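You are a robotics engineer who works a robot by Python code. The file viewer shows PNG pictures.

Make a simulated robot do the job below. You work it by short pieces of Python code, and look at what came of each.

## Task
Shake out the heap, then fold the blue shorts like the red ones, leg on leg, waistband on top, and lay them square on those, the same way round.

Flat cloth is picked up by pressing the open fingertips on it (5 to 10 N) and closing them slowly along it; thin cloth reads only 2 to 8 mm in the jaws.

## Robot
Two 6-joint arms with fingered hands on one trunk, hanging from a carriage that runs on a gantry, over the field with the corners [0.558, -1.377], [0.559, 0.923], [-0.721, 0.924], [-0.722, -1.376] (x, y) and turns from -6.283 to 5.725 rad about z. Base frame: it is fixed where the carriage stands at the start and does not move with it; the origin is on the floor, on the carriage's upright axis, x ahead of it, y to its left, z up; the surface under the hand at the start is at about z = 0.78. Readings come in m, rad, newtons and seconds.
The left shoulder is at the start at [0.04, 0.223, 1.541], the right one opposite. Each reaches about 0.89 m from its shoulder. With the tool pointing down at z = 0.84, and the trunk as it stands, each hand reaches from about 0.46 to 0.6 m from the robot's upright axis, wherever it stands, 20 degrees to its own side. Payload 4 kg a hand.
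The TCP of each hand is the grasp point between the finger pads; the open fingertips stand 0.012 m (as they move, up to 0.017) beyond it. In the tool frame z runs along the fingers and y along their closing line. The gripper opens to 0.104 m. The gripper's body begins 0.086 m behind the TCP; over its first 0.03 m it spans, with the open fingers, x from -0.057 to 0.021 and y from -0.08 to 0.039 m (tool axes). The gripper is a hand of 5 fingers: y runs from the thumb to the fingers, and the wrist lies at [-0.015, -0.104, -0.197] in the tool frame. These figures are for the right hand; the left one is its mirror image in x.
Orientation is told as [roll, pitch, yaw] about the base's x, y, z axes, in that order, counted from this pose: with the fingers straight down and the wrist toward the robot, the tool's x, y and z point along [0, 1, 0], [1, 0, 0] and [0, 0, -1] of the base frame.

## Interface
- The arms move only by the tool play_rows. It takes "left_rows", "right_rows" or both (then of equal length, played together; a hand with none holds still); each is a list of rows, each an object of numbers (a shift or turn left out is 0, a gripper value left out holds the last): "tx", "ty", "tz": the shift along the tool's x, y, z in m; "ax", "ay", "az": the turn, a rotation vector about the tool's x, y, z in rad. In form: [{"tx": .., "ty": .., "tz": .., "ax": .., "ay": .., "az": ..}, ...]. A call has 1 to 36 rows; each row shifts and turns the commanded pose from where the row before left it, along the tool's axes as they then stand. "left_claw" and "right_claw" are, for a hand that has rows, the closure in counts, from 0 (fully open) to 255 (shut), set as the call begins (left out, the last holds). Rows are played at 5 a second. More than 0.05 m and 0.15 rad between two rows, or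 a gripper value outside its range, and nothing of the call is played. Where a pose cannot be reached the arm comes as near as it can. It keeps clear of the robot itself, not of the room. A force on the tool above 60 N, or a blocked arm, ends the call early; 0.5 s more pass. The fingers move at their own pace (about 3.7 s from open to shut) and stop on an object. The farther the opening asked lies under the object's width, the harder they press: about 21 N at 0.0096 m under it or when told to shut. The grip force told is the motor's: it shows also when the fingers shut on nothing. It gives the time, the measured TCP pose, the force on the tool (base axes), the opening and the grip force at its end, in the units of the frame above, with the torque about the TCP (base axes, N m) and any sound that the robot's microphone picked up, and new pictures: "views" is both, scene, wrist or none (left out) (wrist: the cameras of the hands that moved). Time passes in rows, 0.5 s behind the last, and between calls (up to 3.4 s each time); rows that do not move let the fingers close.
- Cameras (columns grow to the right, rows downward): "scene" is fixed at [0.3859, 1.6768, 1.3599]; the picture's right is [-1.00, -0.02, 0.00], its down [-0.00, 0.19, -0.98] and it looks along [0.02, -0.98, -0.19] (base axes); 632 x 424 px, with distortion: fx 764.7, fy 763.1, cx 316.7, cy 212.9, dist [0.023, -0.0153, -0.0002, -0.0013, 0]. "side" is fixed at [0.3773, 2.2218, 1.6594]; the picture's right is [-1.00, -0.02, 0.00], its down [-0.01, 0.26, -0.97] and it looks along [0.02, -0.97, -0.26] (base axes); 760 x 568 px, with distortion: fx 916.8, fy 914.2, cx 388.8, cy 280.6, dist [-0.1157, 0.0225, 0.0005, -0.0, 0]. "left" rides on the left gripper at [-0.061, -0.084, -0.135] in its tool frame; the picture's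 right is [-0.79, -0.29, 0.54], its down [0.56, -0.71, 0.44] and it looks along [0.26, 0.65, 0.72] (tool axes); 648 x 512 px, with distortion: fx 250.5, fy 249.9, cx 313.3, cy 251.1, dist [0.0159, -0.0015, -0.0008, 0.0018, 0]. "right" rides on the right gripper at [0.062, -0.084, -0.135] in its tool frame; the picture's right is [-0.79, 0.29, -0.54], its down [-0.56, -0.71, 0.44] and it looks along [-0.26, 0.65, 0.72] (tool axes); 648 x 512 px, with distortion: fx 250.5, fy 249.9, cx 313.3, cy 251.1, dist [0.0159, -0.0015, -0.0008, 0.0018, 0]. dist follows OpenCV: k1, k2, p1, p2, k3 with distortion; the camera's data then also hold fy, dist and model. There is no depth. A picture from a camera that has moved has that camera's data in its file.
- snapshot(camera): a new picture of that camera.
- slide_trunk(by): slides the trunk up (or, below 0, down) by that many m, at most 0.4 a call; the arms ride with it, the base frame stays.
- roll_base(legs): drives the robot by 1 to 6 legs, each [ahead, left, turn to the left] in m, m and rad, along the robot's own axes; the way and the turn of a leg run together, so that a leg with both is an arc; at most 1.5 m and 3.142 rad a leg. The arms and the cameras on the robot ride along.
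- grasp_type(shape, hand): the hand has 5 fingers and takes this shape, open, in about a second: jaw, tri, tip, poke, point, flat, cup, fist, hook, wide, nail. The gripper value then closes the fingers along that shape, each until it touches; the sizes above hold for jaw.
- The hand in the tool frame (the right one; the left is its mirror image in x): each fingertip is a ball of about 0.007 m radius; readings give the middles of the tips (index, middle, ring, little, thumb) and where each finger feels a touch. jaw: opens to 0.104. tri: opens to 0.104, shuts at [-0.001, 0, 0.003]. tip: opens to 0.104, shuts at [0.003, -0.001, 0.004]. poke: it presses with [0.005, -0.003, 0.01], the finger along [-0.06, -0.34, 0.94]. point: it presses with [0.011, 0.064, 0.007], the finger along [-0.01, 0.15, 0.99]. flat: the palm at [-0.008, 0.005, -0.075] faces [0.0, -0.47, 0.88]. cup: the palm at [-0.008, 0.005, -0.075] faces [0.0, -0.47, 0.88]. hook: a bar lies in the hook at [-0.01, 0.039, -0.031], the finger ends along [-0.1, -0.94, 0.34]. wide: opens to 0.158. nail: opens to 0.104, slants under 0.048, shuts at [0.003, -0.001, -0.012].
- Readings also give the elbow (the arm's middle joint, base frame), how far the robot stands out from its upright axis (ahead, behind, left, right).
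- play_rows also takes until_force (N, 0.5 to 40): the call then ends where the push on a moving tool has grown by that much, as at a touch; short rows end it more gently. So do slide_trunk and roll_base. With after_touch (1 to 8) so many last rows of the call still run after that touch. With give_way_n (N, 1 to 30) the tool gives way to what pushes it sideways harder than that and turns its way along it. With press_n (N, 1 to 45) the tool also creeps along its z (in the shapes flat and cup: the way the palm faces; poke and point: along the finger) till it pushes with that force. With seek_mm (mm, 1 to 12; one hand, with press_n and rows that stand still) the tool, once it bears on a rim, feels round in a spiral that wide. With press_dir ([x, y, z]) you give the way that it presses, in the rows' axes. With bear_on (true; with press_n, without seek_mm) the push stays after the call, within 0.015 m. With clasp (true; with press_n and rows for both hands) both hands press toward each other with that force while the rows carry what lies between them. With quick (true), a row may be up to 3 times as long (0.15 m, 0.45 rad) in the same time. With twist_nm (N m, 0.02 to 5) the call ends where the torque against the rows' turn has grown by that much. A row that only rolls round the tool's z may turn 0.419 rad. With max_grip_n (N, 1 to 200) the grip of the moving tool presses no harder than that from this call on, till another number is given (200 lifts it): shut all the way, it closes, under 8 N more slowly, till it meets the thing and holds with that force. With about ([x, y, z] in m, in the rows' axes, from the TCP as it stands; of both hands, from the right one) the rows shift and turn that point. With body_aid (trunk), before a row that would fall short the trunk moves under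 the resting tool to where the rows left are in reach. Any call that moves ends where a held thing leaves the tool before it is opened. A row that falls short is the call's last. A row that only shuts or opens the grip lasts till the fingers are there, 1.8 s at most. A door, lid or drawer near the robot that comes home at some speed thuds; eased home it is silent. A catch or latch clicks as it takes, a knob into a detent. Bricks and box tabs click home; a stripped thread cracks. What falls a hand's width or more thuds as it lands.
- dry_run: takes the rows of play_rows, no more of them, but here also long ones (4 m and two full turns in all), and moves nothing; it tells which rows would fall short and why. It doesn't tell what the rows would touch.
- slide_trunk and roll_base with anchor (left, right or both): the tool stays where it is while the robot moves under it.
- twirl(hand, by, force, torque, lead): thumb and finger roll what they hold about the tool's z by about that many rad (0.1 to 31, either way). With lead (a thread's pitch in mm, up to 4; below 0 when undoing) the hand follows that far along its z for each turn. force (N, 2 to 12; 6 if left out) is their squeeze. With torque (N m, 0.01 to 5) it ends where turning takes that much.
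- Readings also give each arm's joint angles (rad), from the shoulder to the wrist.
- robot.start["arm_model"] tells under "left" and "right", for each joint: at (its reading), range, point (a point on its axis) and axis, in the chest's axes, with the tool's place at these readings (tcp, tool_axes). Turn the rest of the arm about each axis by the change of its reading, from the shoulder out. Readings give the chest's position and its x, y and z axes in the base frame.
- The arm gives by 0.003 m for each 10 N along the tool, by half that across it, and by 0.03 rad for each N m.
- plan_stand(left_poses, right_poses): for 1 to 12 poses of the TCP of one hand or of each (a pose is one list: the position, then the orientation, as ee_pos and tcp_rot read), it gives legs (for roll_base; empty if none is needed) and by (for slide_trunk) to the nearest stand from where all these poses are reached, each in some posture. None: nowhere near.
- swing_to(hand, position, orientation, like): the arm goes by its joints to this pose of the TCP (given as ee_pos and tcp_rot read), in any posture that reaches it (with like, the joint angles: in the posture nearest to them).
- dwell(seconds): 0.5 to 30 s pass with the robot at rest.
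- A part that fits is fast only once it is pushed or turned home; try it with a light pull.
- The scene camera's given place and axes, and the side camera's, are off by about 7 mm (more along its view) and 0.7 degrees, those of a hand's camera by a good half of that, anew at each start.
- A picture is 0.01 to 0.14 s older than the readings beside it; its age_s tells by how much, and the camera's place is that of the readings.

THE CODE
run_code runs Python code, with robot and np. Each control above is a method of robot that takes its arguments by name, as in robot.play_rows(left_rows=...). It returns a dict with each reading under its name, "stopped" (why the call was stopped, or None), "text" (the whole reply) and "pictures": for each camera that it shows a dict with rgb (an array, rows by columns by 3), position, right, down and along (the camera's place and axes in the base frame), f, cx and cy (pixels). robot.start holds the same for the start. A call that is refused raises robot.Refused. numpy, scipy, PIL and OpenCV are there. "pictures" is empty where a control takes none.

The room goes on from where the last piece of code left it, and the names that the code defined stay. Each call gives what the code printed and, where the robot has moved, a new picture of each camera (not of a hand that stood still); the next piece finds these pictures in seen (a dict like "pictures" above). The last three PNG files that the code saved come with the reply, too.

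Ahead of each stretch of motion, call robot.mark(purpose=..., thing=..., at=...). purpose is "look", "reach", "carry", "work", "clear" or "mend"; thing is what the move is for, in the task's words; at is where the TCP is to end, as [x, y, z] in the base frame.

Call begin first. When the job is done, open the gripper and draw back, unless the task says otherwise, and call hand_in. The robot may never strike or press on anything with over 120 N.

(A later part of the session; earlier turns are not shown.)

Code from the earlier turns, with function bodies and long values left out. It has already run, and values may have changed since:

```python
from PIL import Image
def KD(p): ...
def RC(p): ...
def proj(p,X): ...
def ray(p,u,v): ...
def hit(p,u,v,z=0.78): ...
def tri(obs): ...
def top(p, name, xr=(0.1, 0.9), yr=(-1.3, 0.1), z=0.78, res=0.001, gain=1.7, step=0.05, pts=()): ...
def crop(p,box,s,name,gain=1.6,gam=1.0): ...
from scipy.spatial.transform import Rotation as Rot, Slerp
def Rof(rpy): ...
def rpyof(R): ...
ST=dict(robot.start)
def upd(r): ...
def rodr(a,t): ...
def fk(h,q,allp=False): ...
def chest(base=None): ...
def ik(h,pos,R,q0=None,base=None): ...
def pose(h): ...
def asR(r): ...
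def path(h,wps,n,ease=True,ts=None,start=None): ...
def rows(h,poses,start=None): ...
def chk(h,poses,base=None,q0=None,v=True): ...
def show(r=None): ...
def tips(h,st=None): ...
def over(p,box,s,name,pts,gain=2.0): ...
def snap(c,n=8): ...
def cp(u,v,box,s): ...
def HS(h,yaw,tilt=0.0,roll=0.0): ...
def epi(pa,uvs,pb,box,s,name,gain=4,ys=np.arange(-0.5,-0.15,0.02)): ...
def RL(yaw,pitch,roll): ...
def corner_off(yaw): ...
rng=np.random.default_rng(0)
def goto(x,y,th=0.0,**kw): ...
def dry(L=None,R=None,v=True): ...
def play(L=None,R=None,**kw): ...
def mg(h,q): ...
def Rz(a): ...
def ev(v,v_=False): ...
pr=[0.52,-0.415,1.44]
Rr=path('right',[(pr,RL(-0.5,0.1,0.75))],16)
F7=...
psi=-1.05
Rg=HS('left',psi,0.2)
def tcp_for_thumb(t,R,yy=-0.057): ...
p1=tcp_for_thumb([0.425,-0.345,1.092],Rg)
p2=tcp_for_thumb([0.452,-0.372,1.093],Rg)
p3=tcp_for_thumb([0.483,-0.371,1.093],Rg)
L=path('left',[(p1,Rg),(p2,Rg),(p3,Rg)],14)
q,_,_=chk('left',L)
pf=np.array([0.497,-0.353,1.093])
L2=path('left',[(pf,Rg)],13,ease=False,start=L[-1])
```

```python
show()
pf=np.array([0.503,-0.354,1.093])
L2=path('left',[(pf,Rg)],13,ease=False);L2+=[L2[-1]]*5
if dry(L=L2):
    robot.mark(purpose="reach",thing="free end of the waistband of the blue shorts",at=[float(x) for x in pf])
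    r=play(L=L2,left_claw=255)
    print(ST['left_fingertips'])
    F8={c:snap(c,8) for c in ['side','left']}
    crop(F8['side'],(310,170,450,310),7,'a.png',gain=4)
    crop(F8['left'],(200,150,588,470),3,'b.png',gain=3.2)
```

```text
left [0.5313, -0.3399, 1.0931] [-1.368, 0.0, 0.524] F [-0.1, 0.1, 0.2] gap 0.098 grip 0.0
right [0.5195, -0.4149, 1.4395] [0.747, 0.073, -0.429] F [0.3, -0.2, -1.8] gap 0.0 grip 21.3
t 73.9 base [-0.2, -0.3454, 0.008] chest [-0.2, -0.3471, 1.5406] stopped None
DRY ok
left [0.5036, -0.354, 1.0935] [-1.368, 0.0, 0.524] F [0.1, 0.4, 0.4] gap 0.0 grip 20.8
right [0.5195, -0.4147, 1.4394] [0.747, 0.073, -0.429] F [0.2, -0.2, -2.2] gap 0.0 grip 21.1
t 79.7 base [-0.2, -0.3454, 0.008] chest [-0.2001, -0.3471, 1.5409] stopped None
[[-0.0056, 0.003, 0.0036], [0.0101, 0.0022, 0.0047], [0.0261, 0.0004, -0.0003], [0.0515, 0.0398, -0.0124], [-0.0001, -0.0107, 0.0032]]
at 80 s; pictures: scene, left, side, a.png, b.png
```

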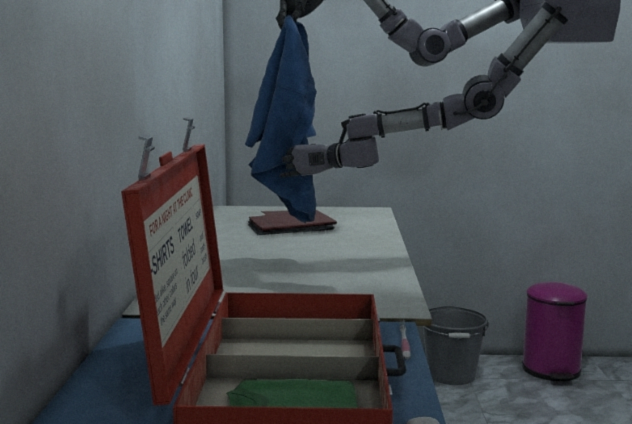

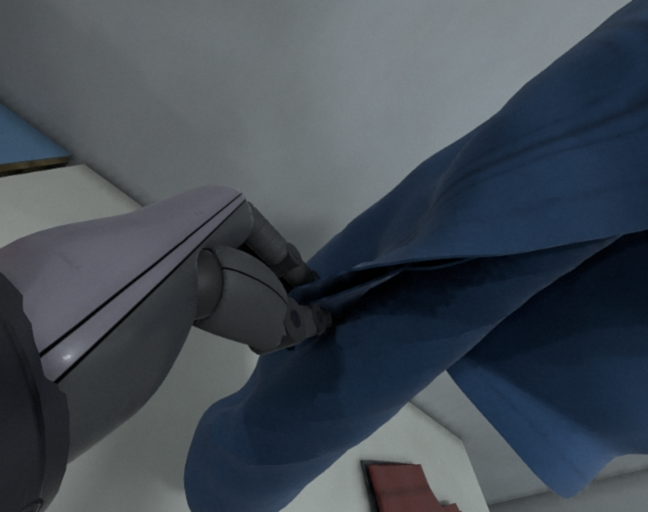

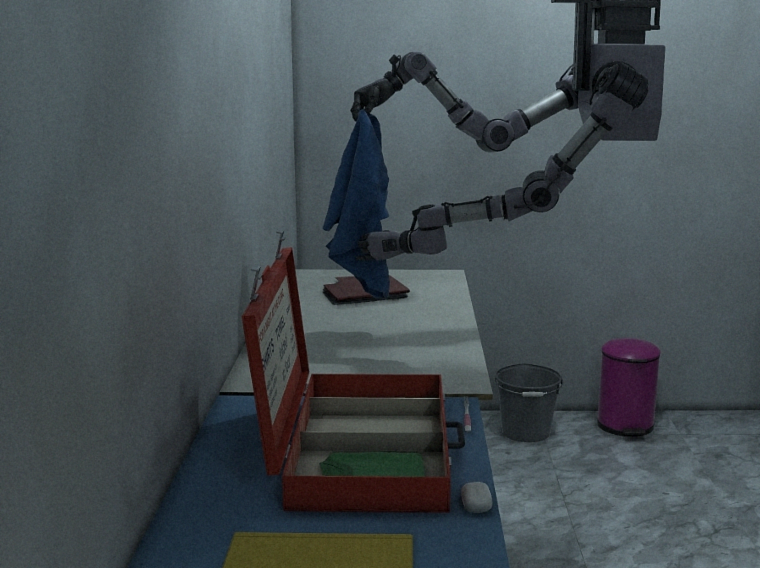

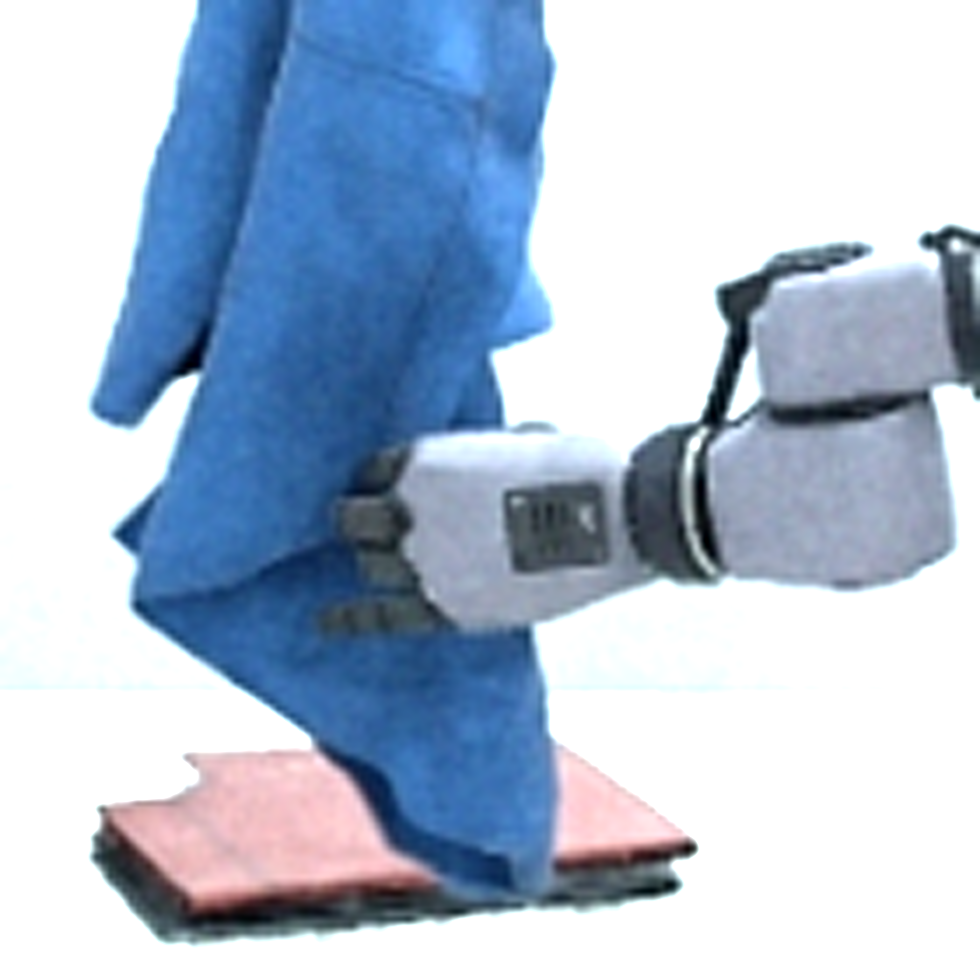

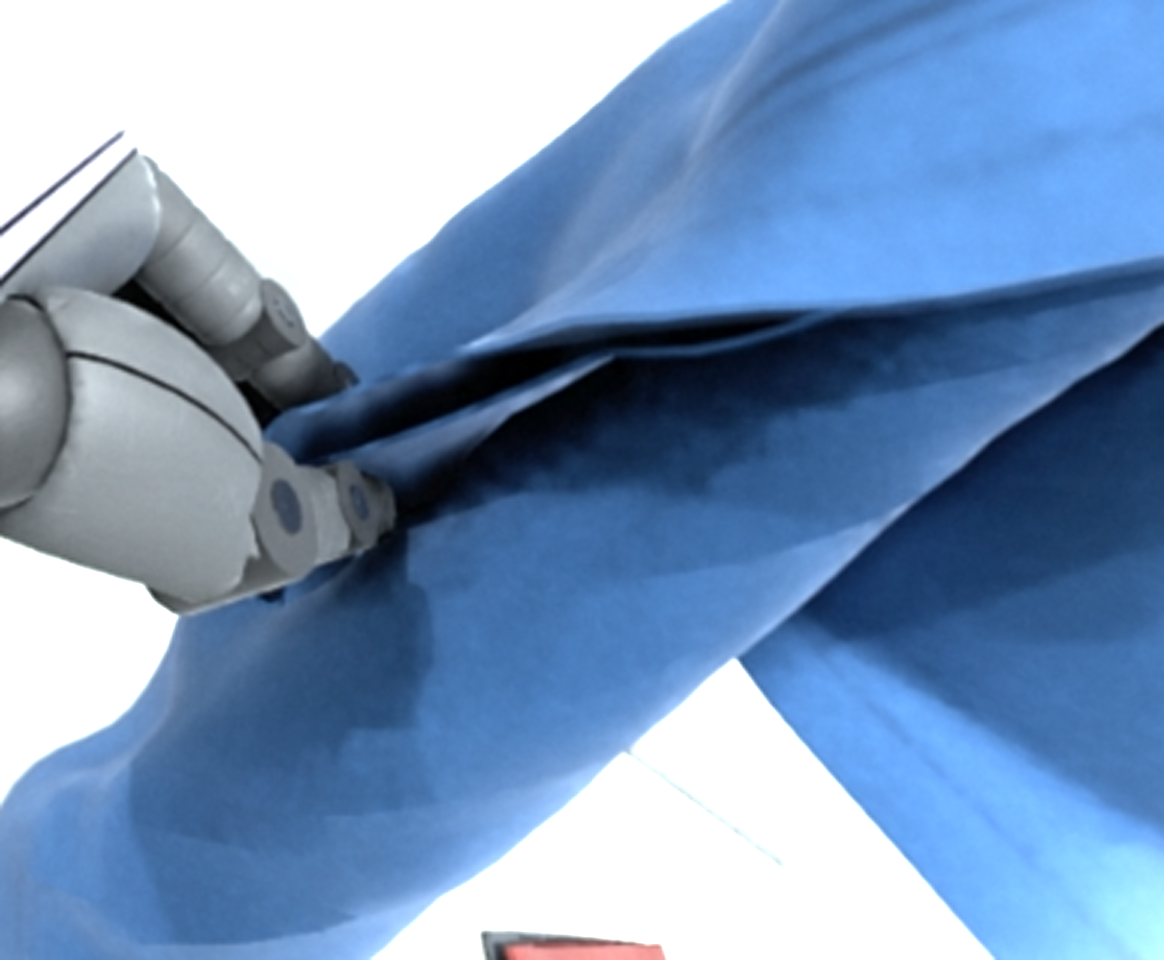

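```python
pl=[0.50,-0.275,1.42];pr=[0.50,-0.545,1.225]
L=path('left',[([0.503,-0.265,1.15],HS('left',-1.25,0.5)),([0.503,-0.225,1.27],[-0.6,-0.3,-0.2]),(pl,[-0.35,-0.45,-0.45])],22,ts=[0,1,2,3])
Rr=path('right',[([0.515,-0.49,1.40],[0.65,-0.1,-0.2]),([0.51,-0.55,1.32],[0.55,-0.2,0.0]),(pr,[0.5,-0.25,0.1])],22,ts=[0,1,2,3])
chk('left',L);chk('right',Rr)
print([round(float(np.linalg.norm(a[0]-b[0])),3) for a,b in zip(L,Rr)])
if dry(L,Rr):
    robot.mark(purpose="work",thing="shake out the blue shorts",at=pl)
    r=play(L,Rr)
    crop(snap('side'),(280,80,480,350),4,'a.png',gain=3)
```

```text
left maxerr 0.0000 minmargin 0.19 maxdq 0.16 qend [ 0.9  -0.14  0.    1.52  0.54 -1.44 -0.13]
right maxerr 0.0000 minmargin 0.13 maxdq 0.06 qend [ 0.62  0.11  0.    1.41  0.63 -1.15  0.01]
[0.351, 0.35, 0.348, 0.346, 0.344, 0.341, 0.339, 0.337, 0.334, 0.333, 0.332, 0.333, 0.332, 0.329, 0.324, 0.32, 0.318, 0.319, 0.32, 0.324, 0.328, 0.333]
DRY ok
left [0.5002, -0.2746, 1.4193] [-0.349, -0.456, -0.454] F [0.2, 0.1, -2.6] gap 0.0 grip 21.3
right [0.4994, -0.5445, 1.2245] [0.504, -0.248, 0.094] F [0.1, 0.4, -0.3] gap 0.0 grip 20.8
t 88.5 base [-0.2, -0.3454, 0.008] chest [-0.2, -0.3471, 1.5409] stopped None
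at 89 s; pictures: scene, right, left, side, a.png
```

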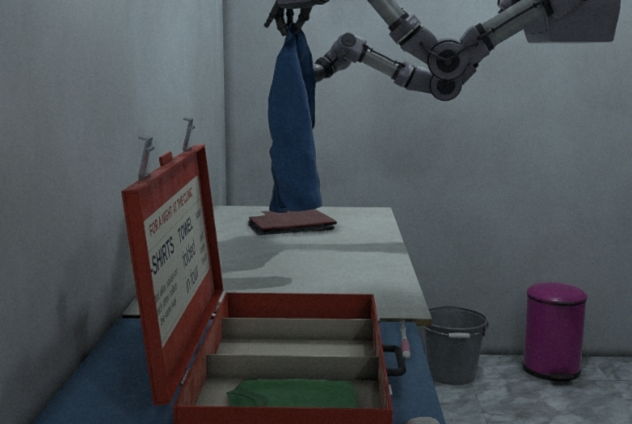

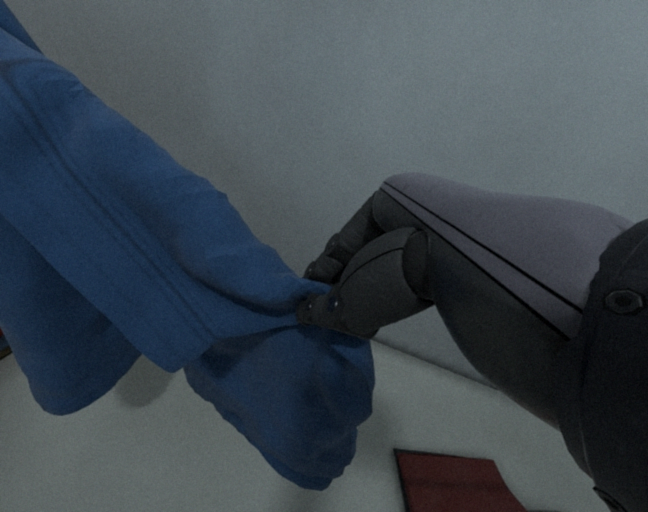

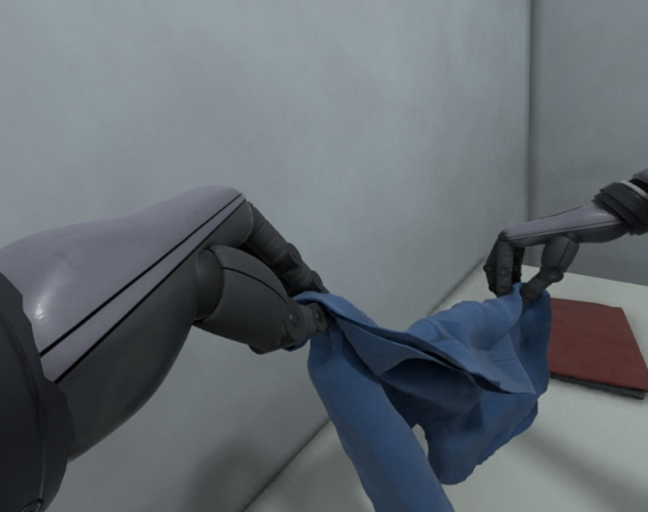

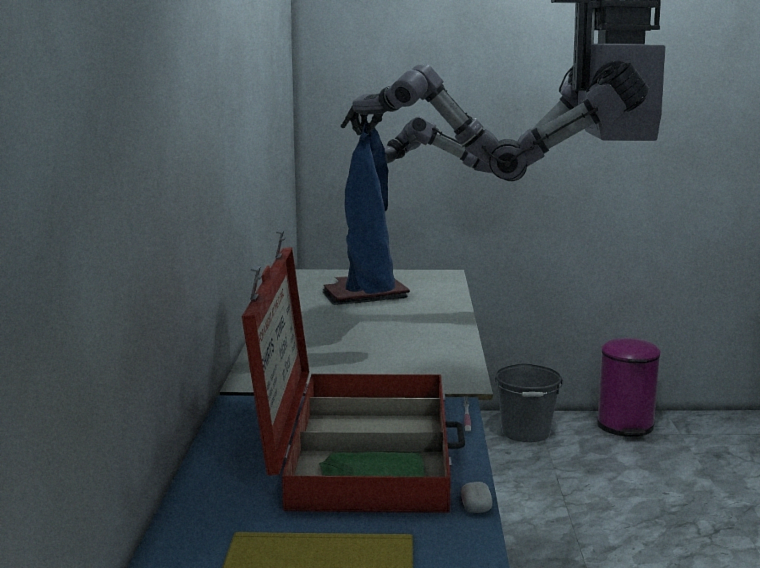

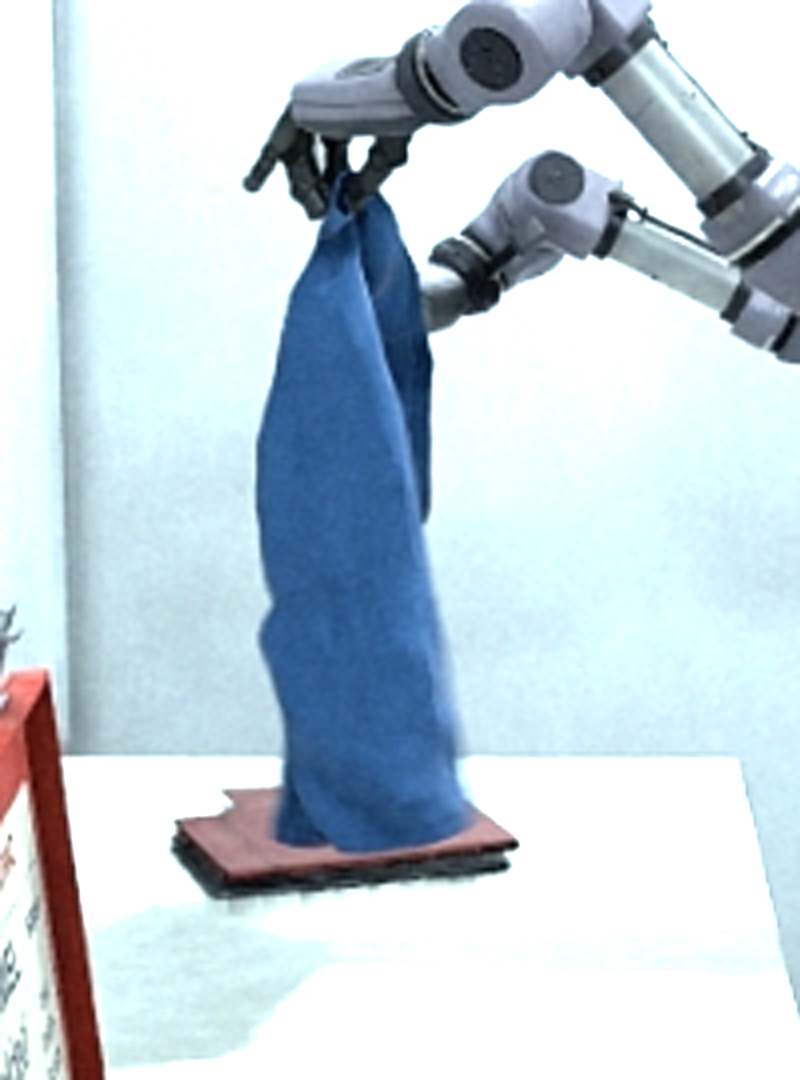

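```python
pr=[0.40,-0.545,1.09]
p0,R_=pose('right')
Rr=path('right',[(p0+[0,-0.003,0.003],None),([0.47,-0.595,1.235],[0.6,-0.2,0.05]),([0.42,-0.59,1.16],HS('right',1.25,0.5)),(pr,HS('right',1.2,0.25))],20,ease=False,ts=[0,4,10,16,20])
chk('right',Rr)
if dry(R=Rr):
    robot.mark(purpose="reach",thing="other end of the waistband of the blue shorts",at=pr)
    r=play(R=Rr,right_claw=0)
    F9={c:snap(c,15) for c in ['scene','side','left','right']}
    F9={c:snap(c,10) for c in ['scene','side','left','right']}
    crop(F9['side'],(300,100,460,350),4.4,'a.png',gain=3.5)
    crop(F9['right'],(0,100,500,512),2.4,'b.png',gain=3)
    crop(F9['left'],(200,250,600,512),3,'c.png',gain=3)
```

```text
right maxerr 0.0000 minmargin 0.51 maxdq 0.16 qend [ 0.16  0.24  0.    1.4   1.46 -0.6   0.13]
DRY ok
left [0.5, -0.2745, 1.4189] [-0.351, -0.456, -0.454] F [-0.1, 0.4, -2.7] gap 0.0 grip 21.3
right [0.4, -0.5443, 1.09] [1.321, -0.005, -0.377] F [0.0, 0.0, 0.5] gap 0.1037 grip 0.1
t 97.5 base [-0.2, -0.3454, 0.008] chest [-0.2, -0.3472, 1.5409] stopped None
at 101 s; pictures: scene, right, side, a.png, b.png, c.png
```

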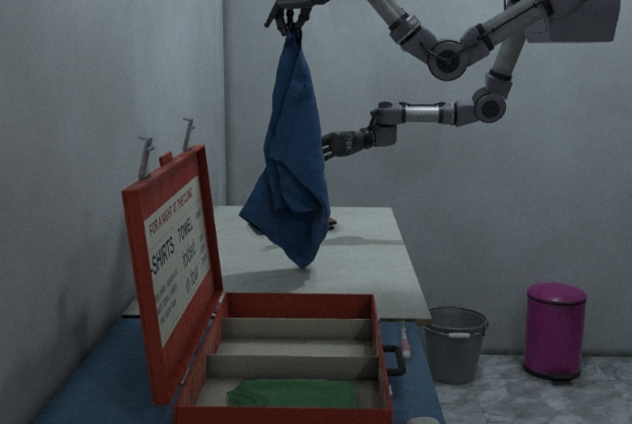

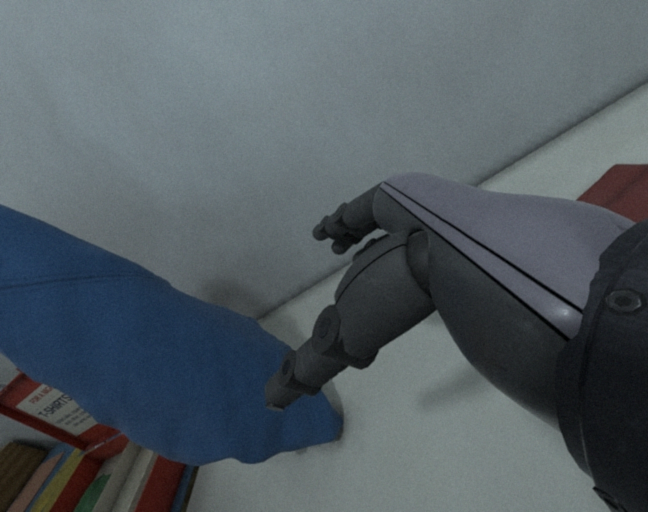

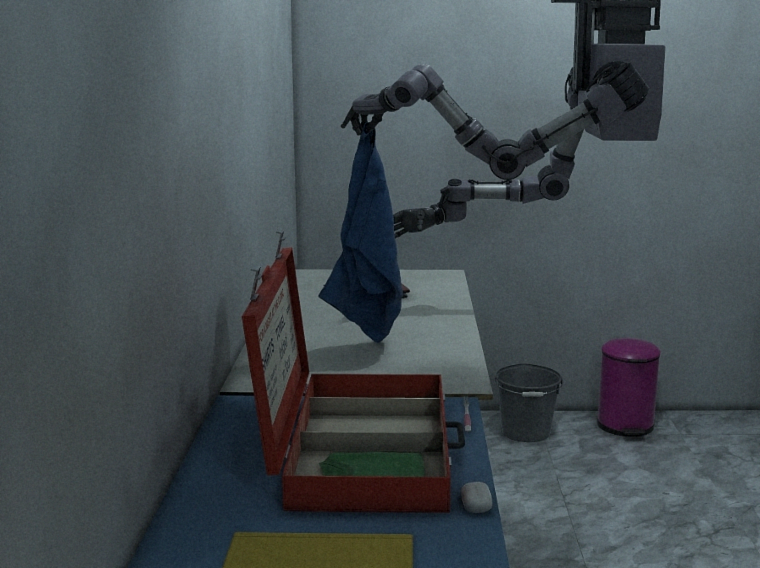

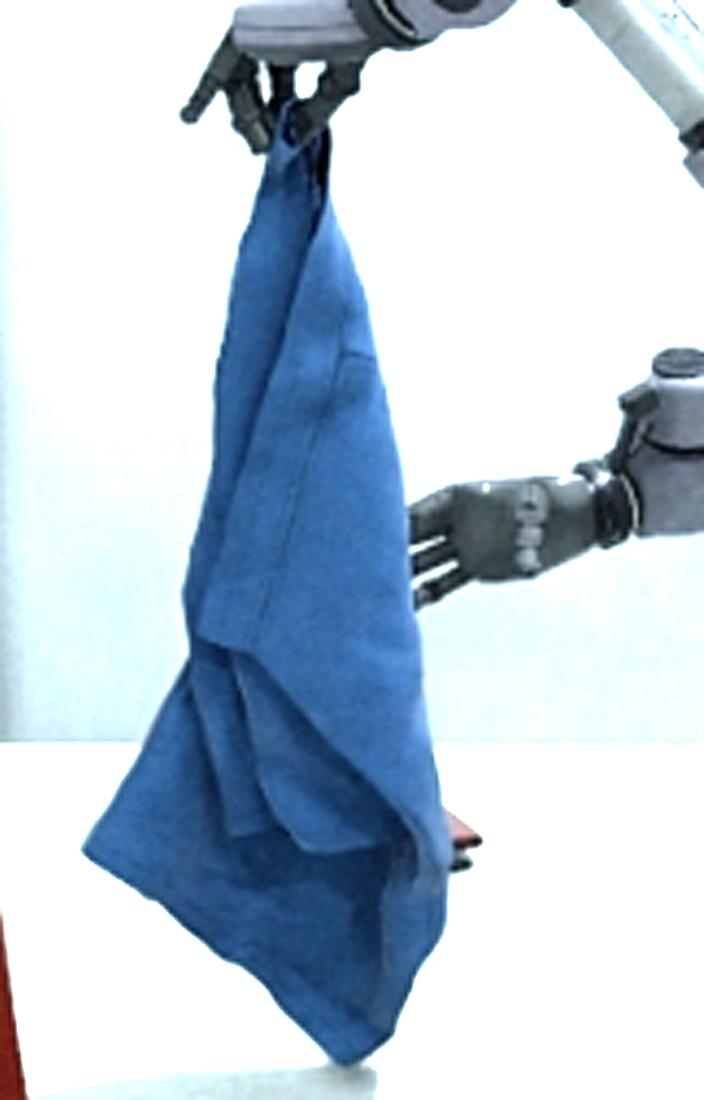

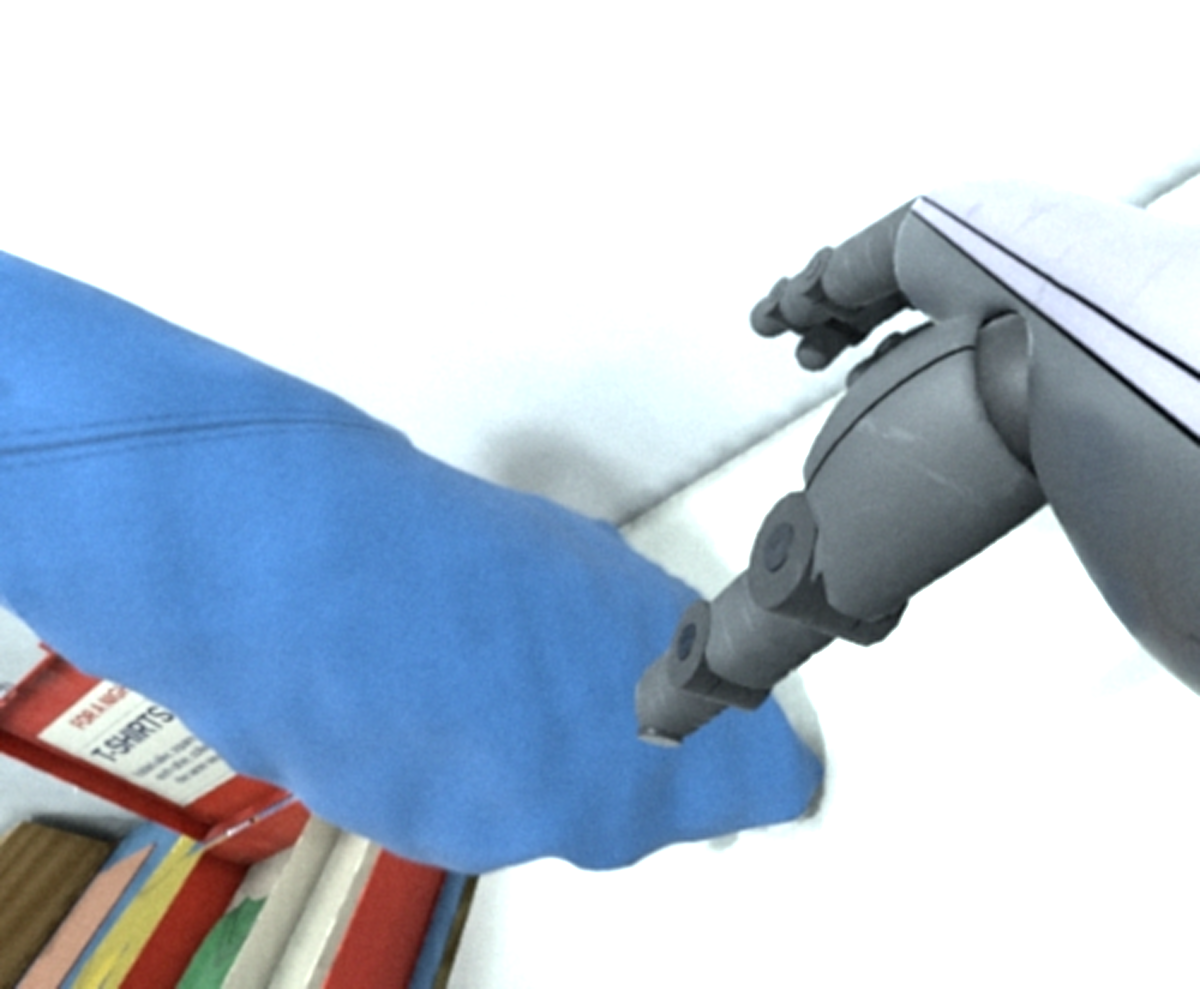

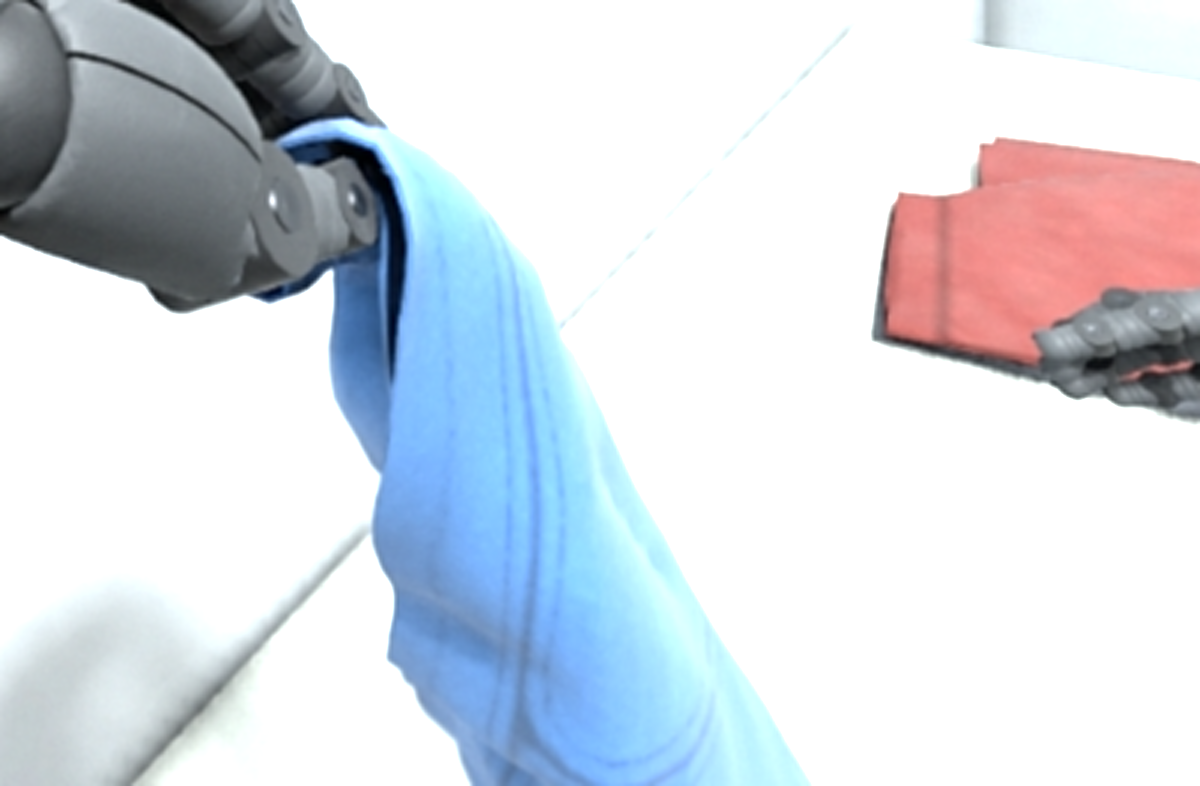

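```python
pl0,Rl0=pose('left');ql0=np.array(ST['left_joint angles']);print(ql0)
def twist(Rs):
    t=0
    for a,b in zip(Rs[:-1],Rs[1:]): t+=Rot.from_matrix(b@a.T).as_rotvec()[2]
    return t
def jpath(h,q0,q1,n=20,base=None):
    c,Rc=chest(base);out=[]
    for u in np.arange(1,n+1)/n:
        u=0.5*u+0.5*(3*u*u-2*u**3)
        P,RR=fk(h,q0+(q1-q0)*u);out.append((c+Rc@P,Rc@RR))
    return out
for zc in [1.541,1.62]:
  B=[-0.2,-0.347,0,zc]
  for yaw in [-2.2,-2.6]:
    best=[]
    for pitch in [-0.3,0,0.3]:
      for roll in [0,0.4,0.7,1.0]:
        for x in [0.36,0.44,0.50]:
          R=RL(yaw,pitch,roll)
          q,e,m=ik('left',[x,-0.31,1.42],R,[1.0,-0.1,0,1.2,0.3,-1.6,-2.0],base=B)
          if e<0.002:
            s=mg('left',q)
            if s>0.15: best.append((round(float(np.degrees(np.arccos(-R[2,2])))),round(s,2),pitch,roll,x,q,round(twist([Rl0]+[a[1] for a in jpath('left',ql0,q,20,B)]),2)))
    best.sort(key=lambda a:(a[0],-a[1]))
    print(zc,yaw)
    for b_ in best[:5]: print('   ',b_)
```

```text
[ 0.892 -0.138  0.     1.52   0.555 -1.433 -0.134]
1.541 -2.2
    (40, np.float64(0.16), 0, 0.7, 0.5, array([ 1.232, -0.125,  0.   ,  0.993,  0.894, -1.844, -1.897]), np.float64(-1.42))
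    (57, np.float64(0.3), 0, 1.0, 0.5, array([ 1.029, -0.08 ,  0.   ,  1.295,  1.029, -1.71 , -1.998]), np.float64(-1.27))
    (57, np.float64(0.19), 0, 1.0, 0.44, array([ 0.867, -0.099,  0.   ,  1.639,  1.038, -1.814, -1.845]), np.float64(-1.25))
    (59, np.float64(0.22), -0.3, 1.0, 0.5, array([ 1.246, -0.001,  0.   ,  0.792,  1.315, -1.785, -2.235]), np.float64(-1.51))
    (59, np.float64(0.17), 0.3, 1.0, 0.5, array([ 0.922, -0.234,  0.   ,  1.521,  0.606, -1.669, -1.937]), np.float64(-1.06))
1.541 -2.6
    (59, np.float64(0.21), 0.3, 1.0, 0.5, array([ 1.085, -0.089,  0.   ,  1.216,  0.999, -1.798, -2.207]), np.float64(-1.49))
1.62 -2.2
    (40, np.float64(0.24), 0, 0.7, 0.5, array([ 1.108, -0.128,  0.   ,  0.987,  0.857, -1.77 , -2.007]), np.float64(-1.43))
    (57, np.float64(0.32), 0, 1.0, 0.5, array([ 0.915, -0.08 ,  0.   ,  1.256,  1.012, -1.637, -2.134]), np.float64(-1.29))
    (57, np.float64(0.27), 0, 1.0, 0.44, array([ 0.735, -0.101,  0.   ,  1.604,  1.006, -1.739, -1.997]), np.float64(-1.27))
    (57, np.float64(0.15), 0, 1.0, 0.36, array([ 0.542, -0.14 ,  0.   ,  1.967,  1.002, -1.856, -1.866]), np.float64(-1.26))
    (59, np.float64(0.22), -0.3, 1.0, 0.5, array([ 1.189, -0.005,  0.   ,  0.66 ,  1.278, -1.731, -2.42 ]), np.float64(-1.53))
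1.62 -2.6
    (43, np.float64(0.16), 0.3, 0.7, 0.5, array([ 1.145, -0.173,  0.   ,  0.947,  0.713, -1.846, -2.284]), np.float64(-1.68))
    (59, np.float64(0.28), 0.3, 1.0, 0.5, array([ 0.969, -0.091,  0.   ,  1.184,  0.969, -1.724, -2.338]), np.float64(-1.5))
    (59, np.float64(0.17), 0.3, 1.0, 0.44, array([ 0.783, -0.112,  0.   ,  1.553,  0.975, -1.839, -2.191]), np.float64(-1.48))
at 101 s; pictures: none, as the robot has not moved
```

```python
F9={c:snap(c,25) for c in ['scene','side','left','right']}
a=crop(F9['side'],(312,190,412,350),6.5,None,gain=4.5)
b=crop(F9['scene'],(232,112,342,272),6.5,None,gain=4.5)
Image.fromarray(np.hstack([a,b])).save('a.png')
def ev(v,v_=False):
    x,y,zc,yaw,pitch,roll,tilt,dl=v
    B=[-0.2,-0.347,0,zc];pl=np.array([x,y,1.43])
    ql,el,_=ik('left',pl,RL(yaw,pitch,roll),[1.0,-0.1,0,1.3,1.0,-1.7,-2.0],base=B)
    tw=twist([Rl0]+[a[1] for a in jpath('left',ql0,ql,6,B)])
    qr,er,_=ik('right',pl+Rz(tw)@[0.035,0.07,-0.325],HS('right',3.3+tw-dl,tilt),[0.5,0.1,0,1.0,1.4,-1.0,-0.2],base=B)
    s=min(mg('left',ql)-10*el,mg('right',qr)-10*er)
    if v_: print(np.round(v,2),round(s,2),'twist %.2f'%tw,ql,qr)
    return s
for dmax in [0.3,0.7]:
    lo=np.array([0.3,-0.4,1.35,-3.0,-0.4,0.3,-0.2,0.0]);hi=np.array([0.52,-0.24,1.62,-1.6,0.4,1.25,0.7,dmax])
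    v=np.array([0.40,-0.31,1.55,-2.4,0.1,1.0,0.4,dmax]);s=ev(v)
    for i in range(350):
        w=np.clip(v+rng.normal(size=8)*(hi-lo)*0.12*(rng.random(8)<0.6),lo,hi);t=ev(w)
        if t>s: v,s=w,t
    ev(v,True)
```

```text
[ 0.39 -0.29  1.49 -2.53  0.17  1.25  0.33  0.29] 0.25 twist -1.26 [ 0.824  0.082  0.     1.842  1.417 -1.749 -1.898] [ 0.772 -0.137  0.     0.726  1.204 -0.984 -0.11 ]
[ 0.44 -0.34  1.48 -2.36  0.03  1.25  0.5   0.46] 0.28 twist -1.23 [ 0.92  -0.084  0.     1.644  1.222 -1.716 -1.96 ] [ 0.806 -0.12   0.     0.775  0.958 -0.896  0.041]
at 107 s; pictures: a.png
```

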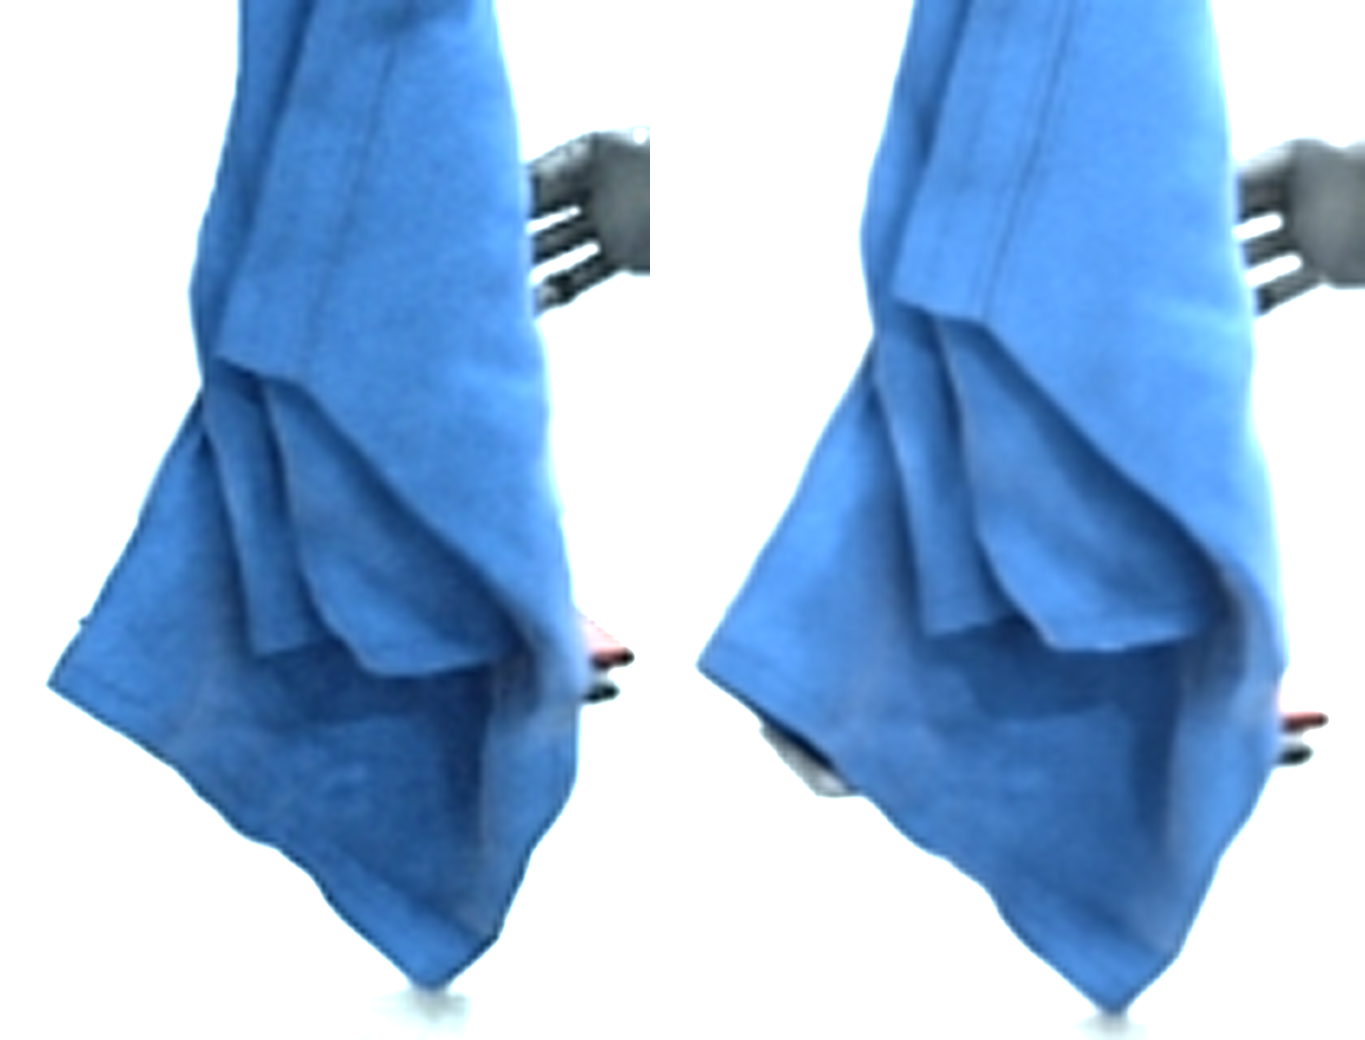

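```python
pl=[0.41,-0.315,1.44]
for R in [RL(-2.5,0.12,1.2),RL(-2.6,0.2,1.15),RL(-2.45,0.1,1.1)]:
    q,e,m=ik('left',pl,R,[1.0,-0.1,0,1.3,1.0,-1.7,-2.0]);print(q,'%.3f %.2f'%(e,m),twist([Rl0]+[a[1] for a in jpath('left',ql0,q,20)]))
R=RL(-2.55,0.15,1.18);q,e,m=ik('left',pl,R,[1.0,-0.1,0,1.3,1.0,-1.7,-2.0])
Lj=jpath('left',ql0,q,26);Lp=path('left',[(pl,None)],26)
dR=Rl0@(chest()[1]@fk('left',ql0)[1]).T
L=[(a[0],dR@b[1]) for a,b in zip(Lp,Lj)]
a=chk('left',L)
if a[1]<0.002 and dry(L=L):
    robot.mark(purpose="reach",thing="other end of the waistband of the blue shorts",at=pl)
    r=play(L=L)
    F9={c:snap(c,15) for c in ['scene','side','left','right']}
    F9={c:snap(c,10) for c in ['scene','side','left','right']}
    crop(F9['side'],(320,90,490,350),4.2,'a.png',gain=3.5)
    crop(F9['right'],(0,100,500,512),2.4,'b.png',gain=3)
    crop(F9['left'],(0,100,648,512),2,'c.png',gain=3)
```

```text
[ 0.82  -0.036  0.     1.713  1.288 -1.793 -2.003] 0.000 0.21 -1.345090996638459
[ 0.854 -0.05   0.     1.686  1.26  -1.857 -2.011] 0.000 0.15 -1.4203266063679143
[ 0.856 -0.071  0.     1.705  1.206 -1.865 -1.922] 0.000 0.14 -1.3733484174810566
left maxerr 0.0000 minmargin 0.18 maxdq 0.09 qend [ 0.84 -0.04  0.    1.69  1.29 -1.82 -2.01]
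DRY ok
left [0.4095, -0.3144, 1.4408] [1.181, 0.056, -2.416] F [0.1, 0.6, -2.7] gap 0.0 grip 20.9
right [0.4005, -0.5447, 1.09] [1.319, -0.005, -0.375] F [0.1, -0.2, 0.4] gap 0.1037 grip 0.1
t 112.2 base [-0.2, -0.3454, 0.008] chest [-0.2001, -0.3471, 1.5409] stopped None
at 115 s; pictures: scene, left, side, a.png, b.png, c.png
```

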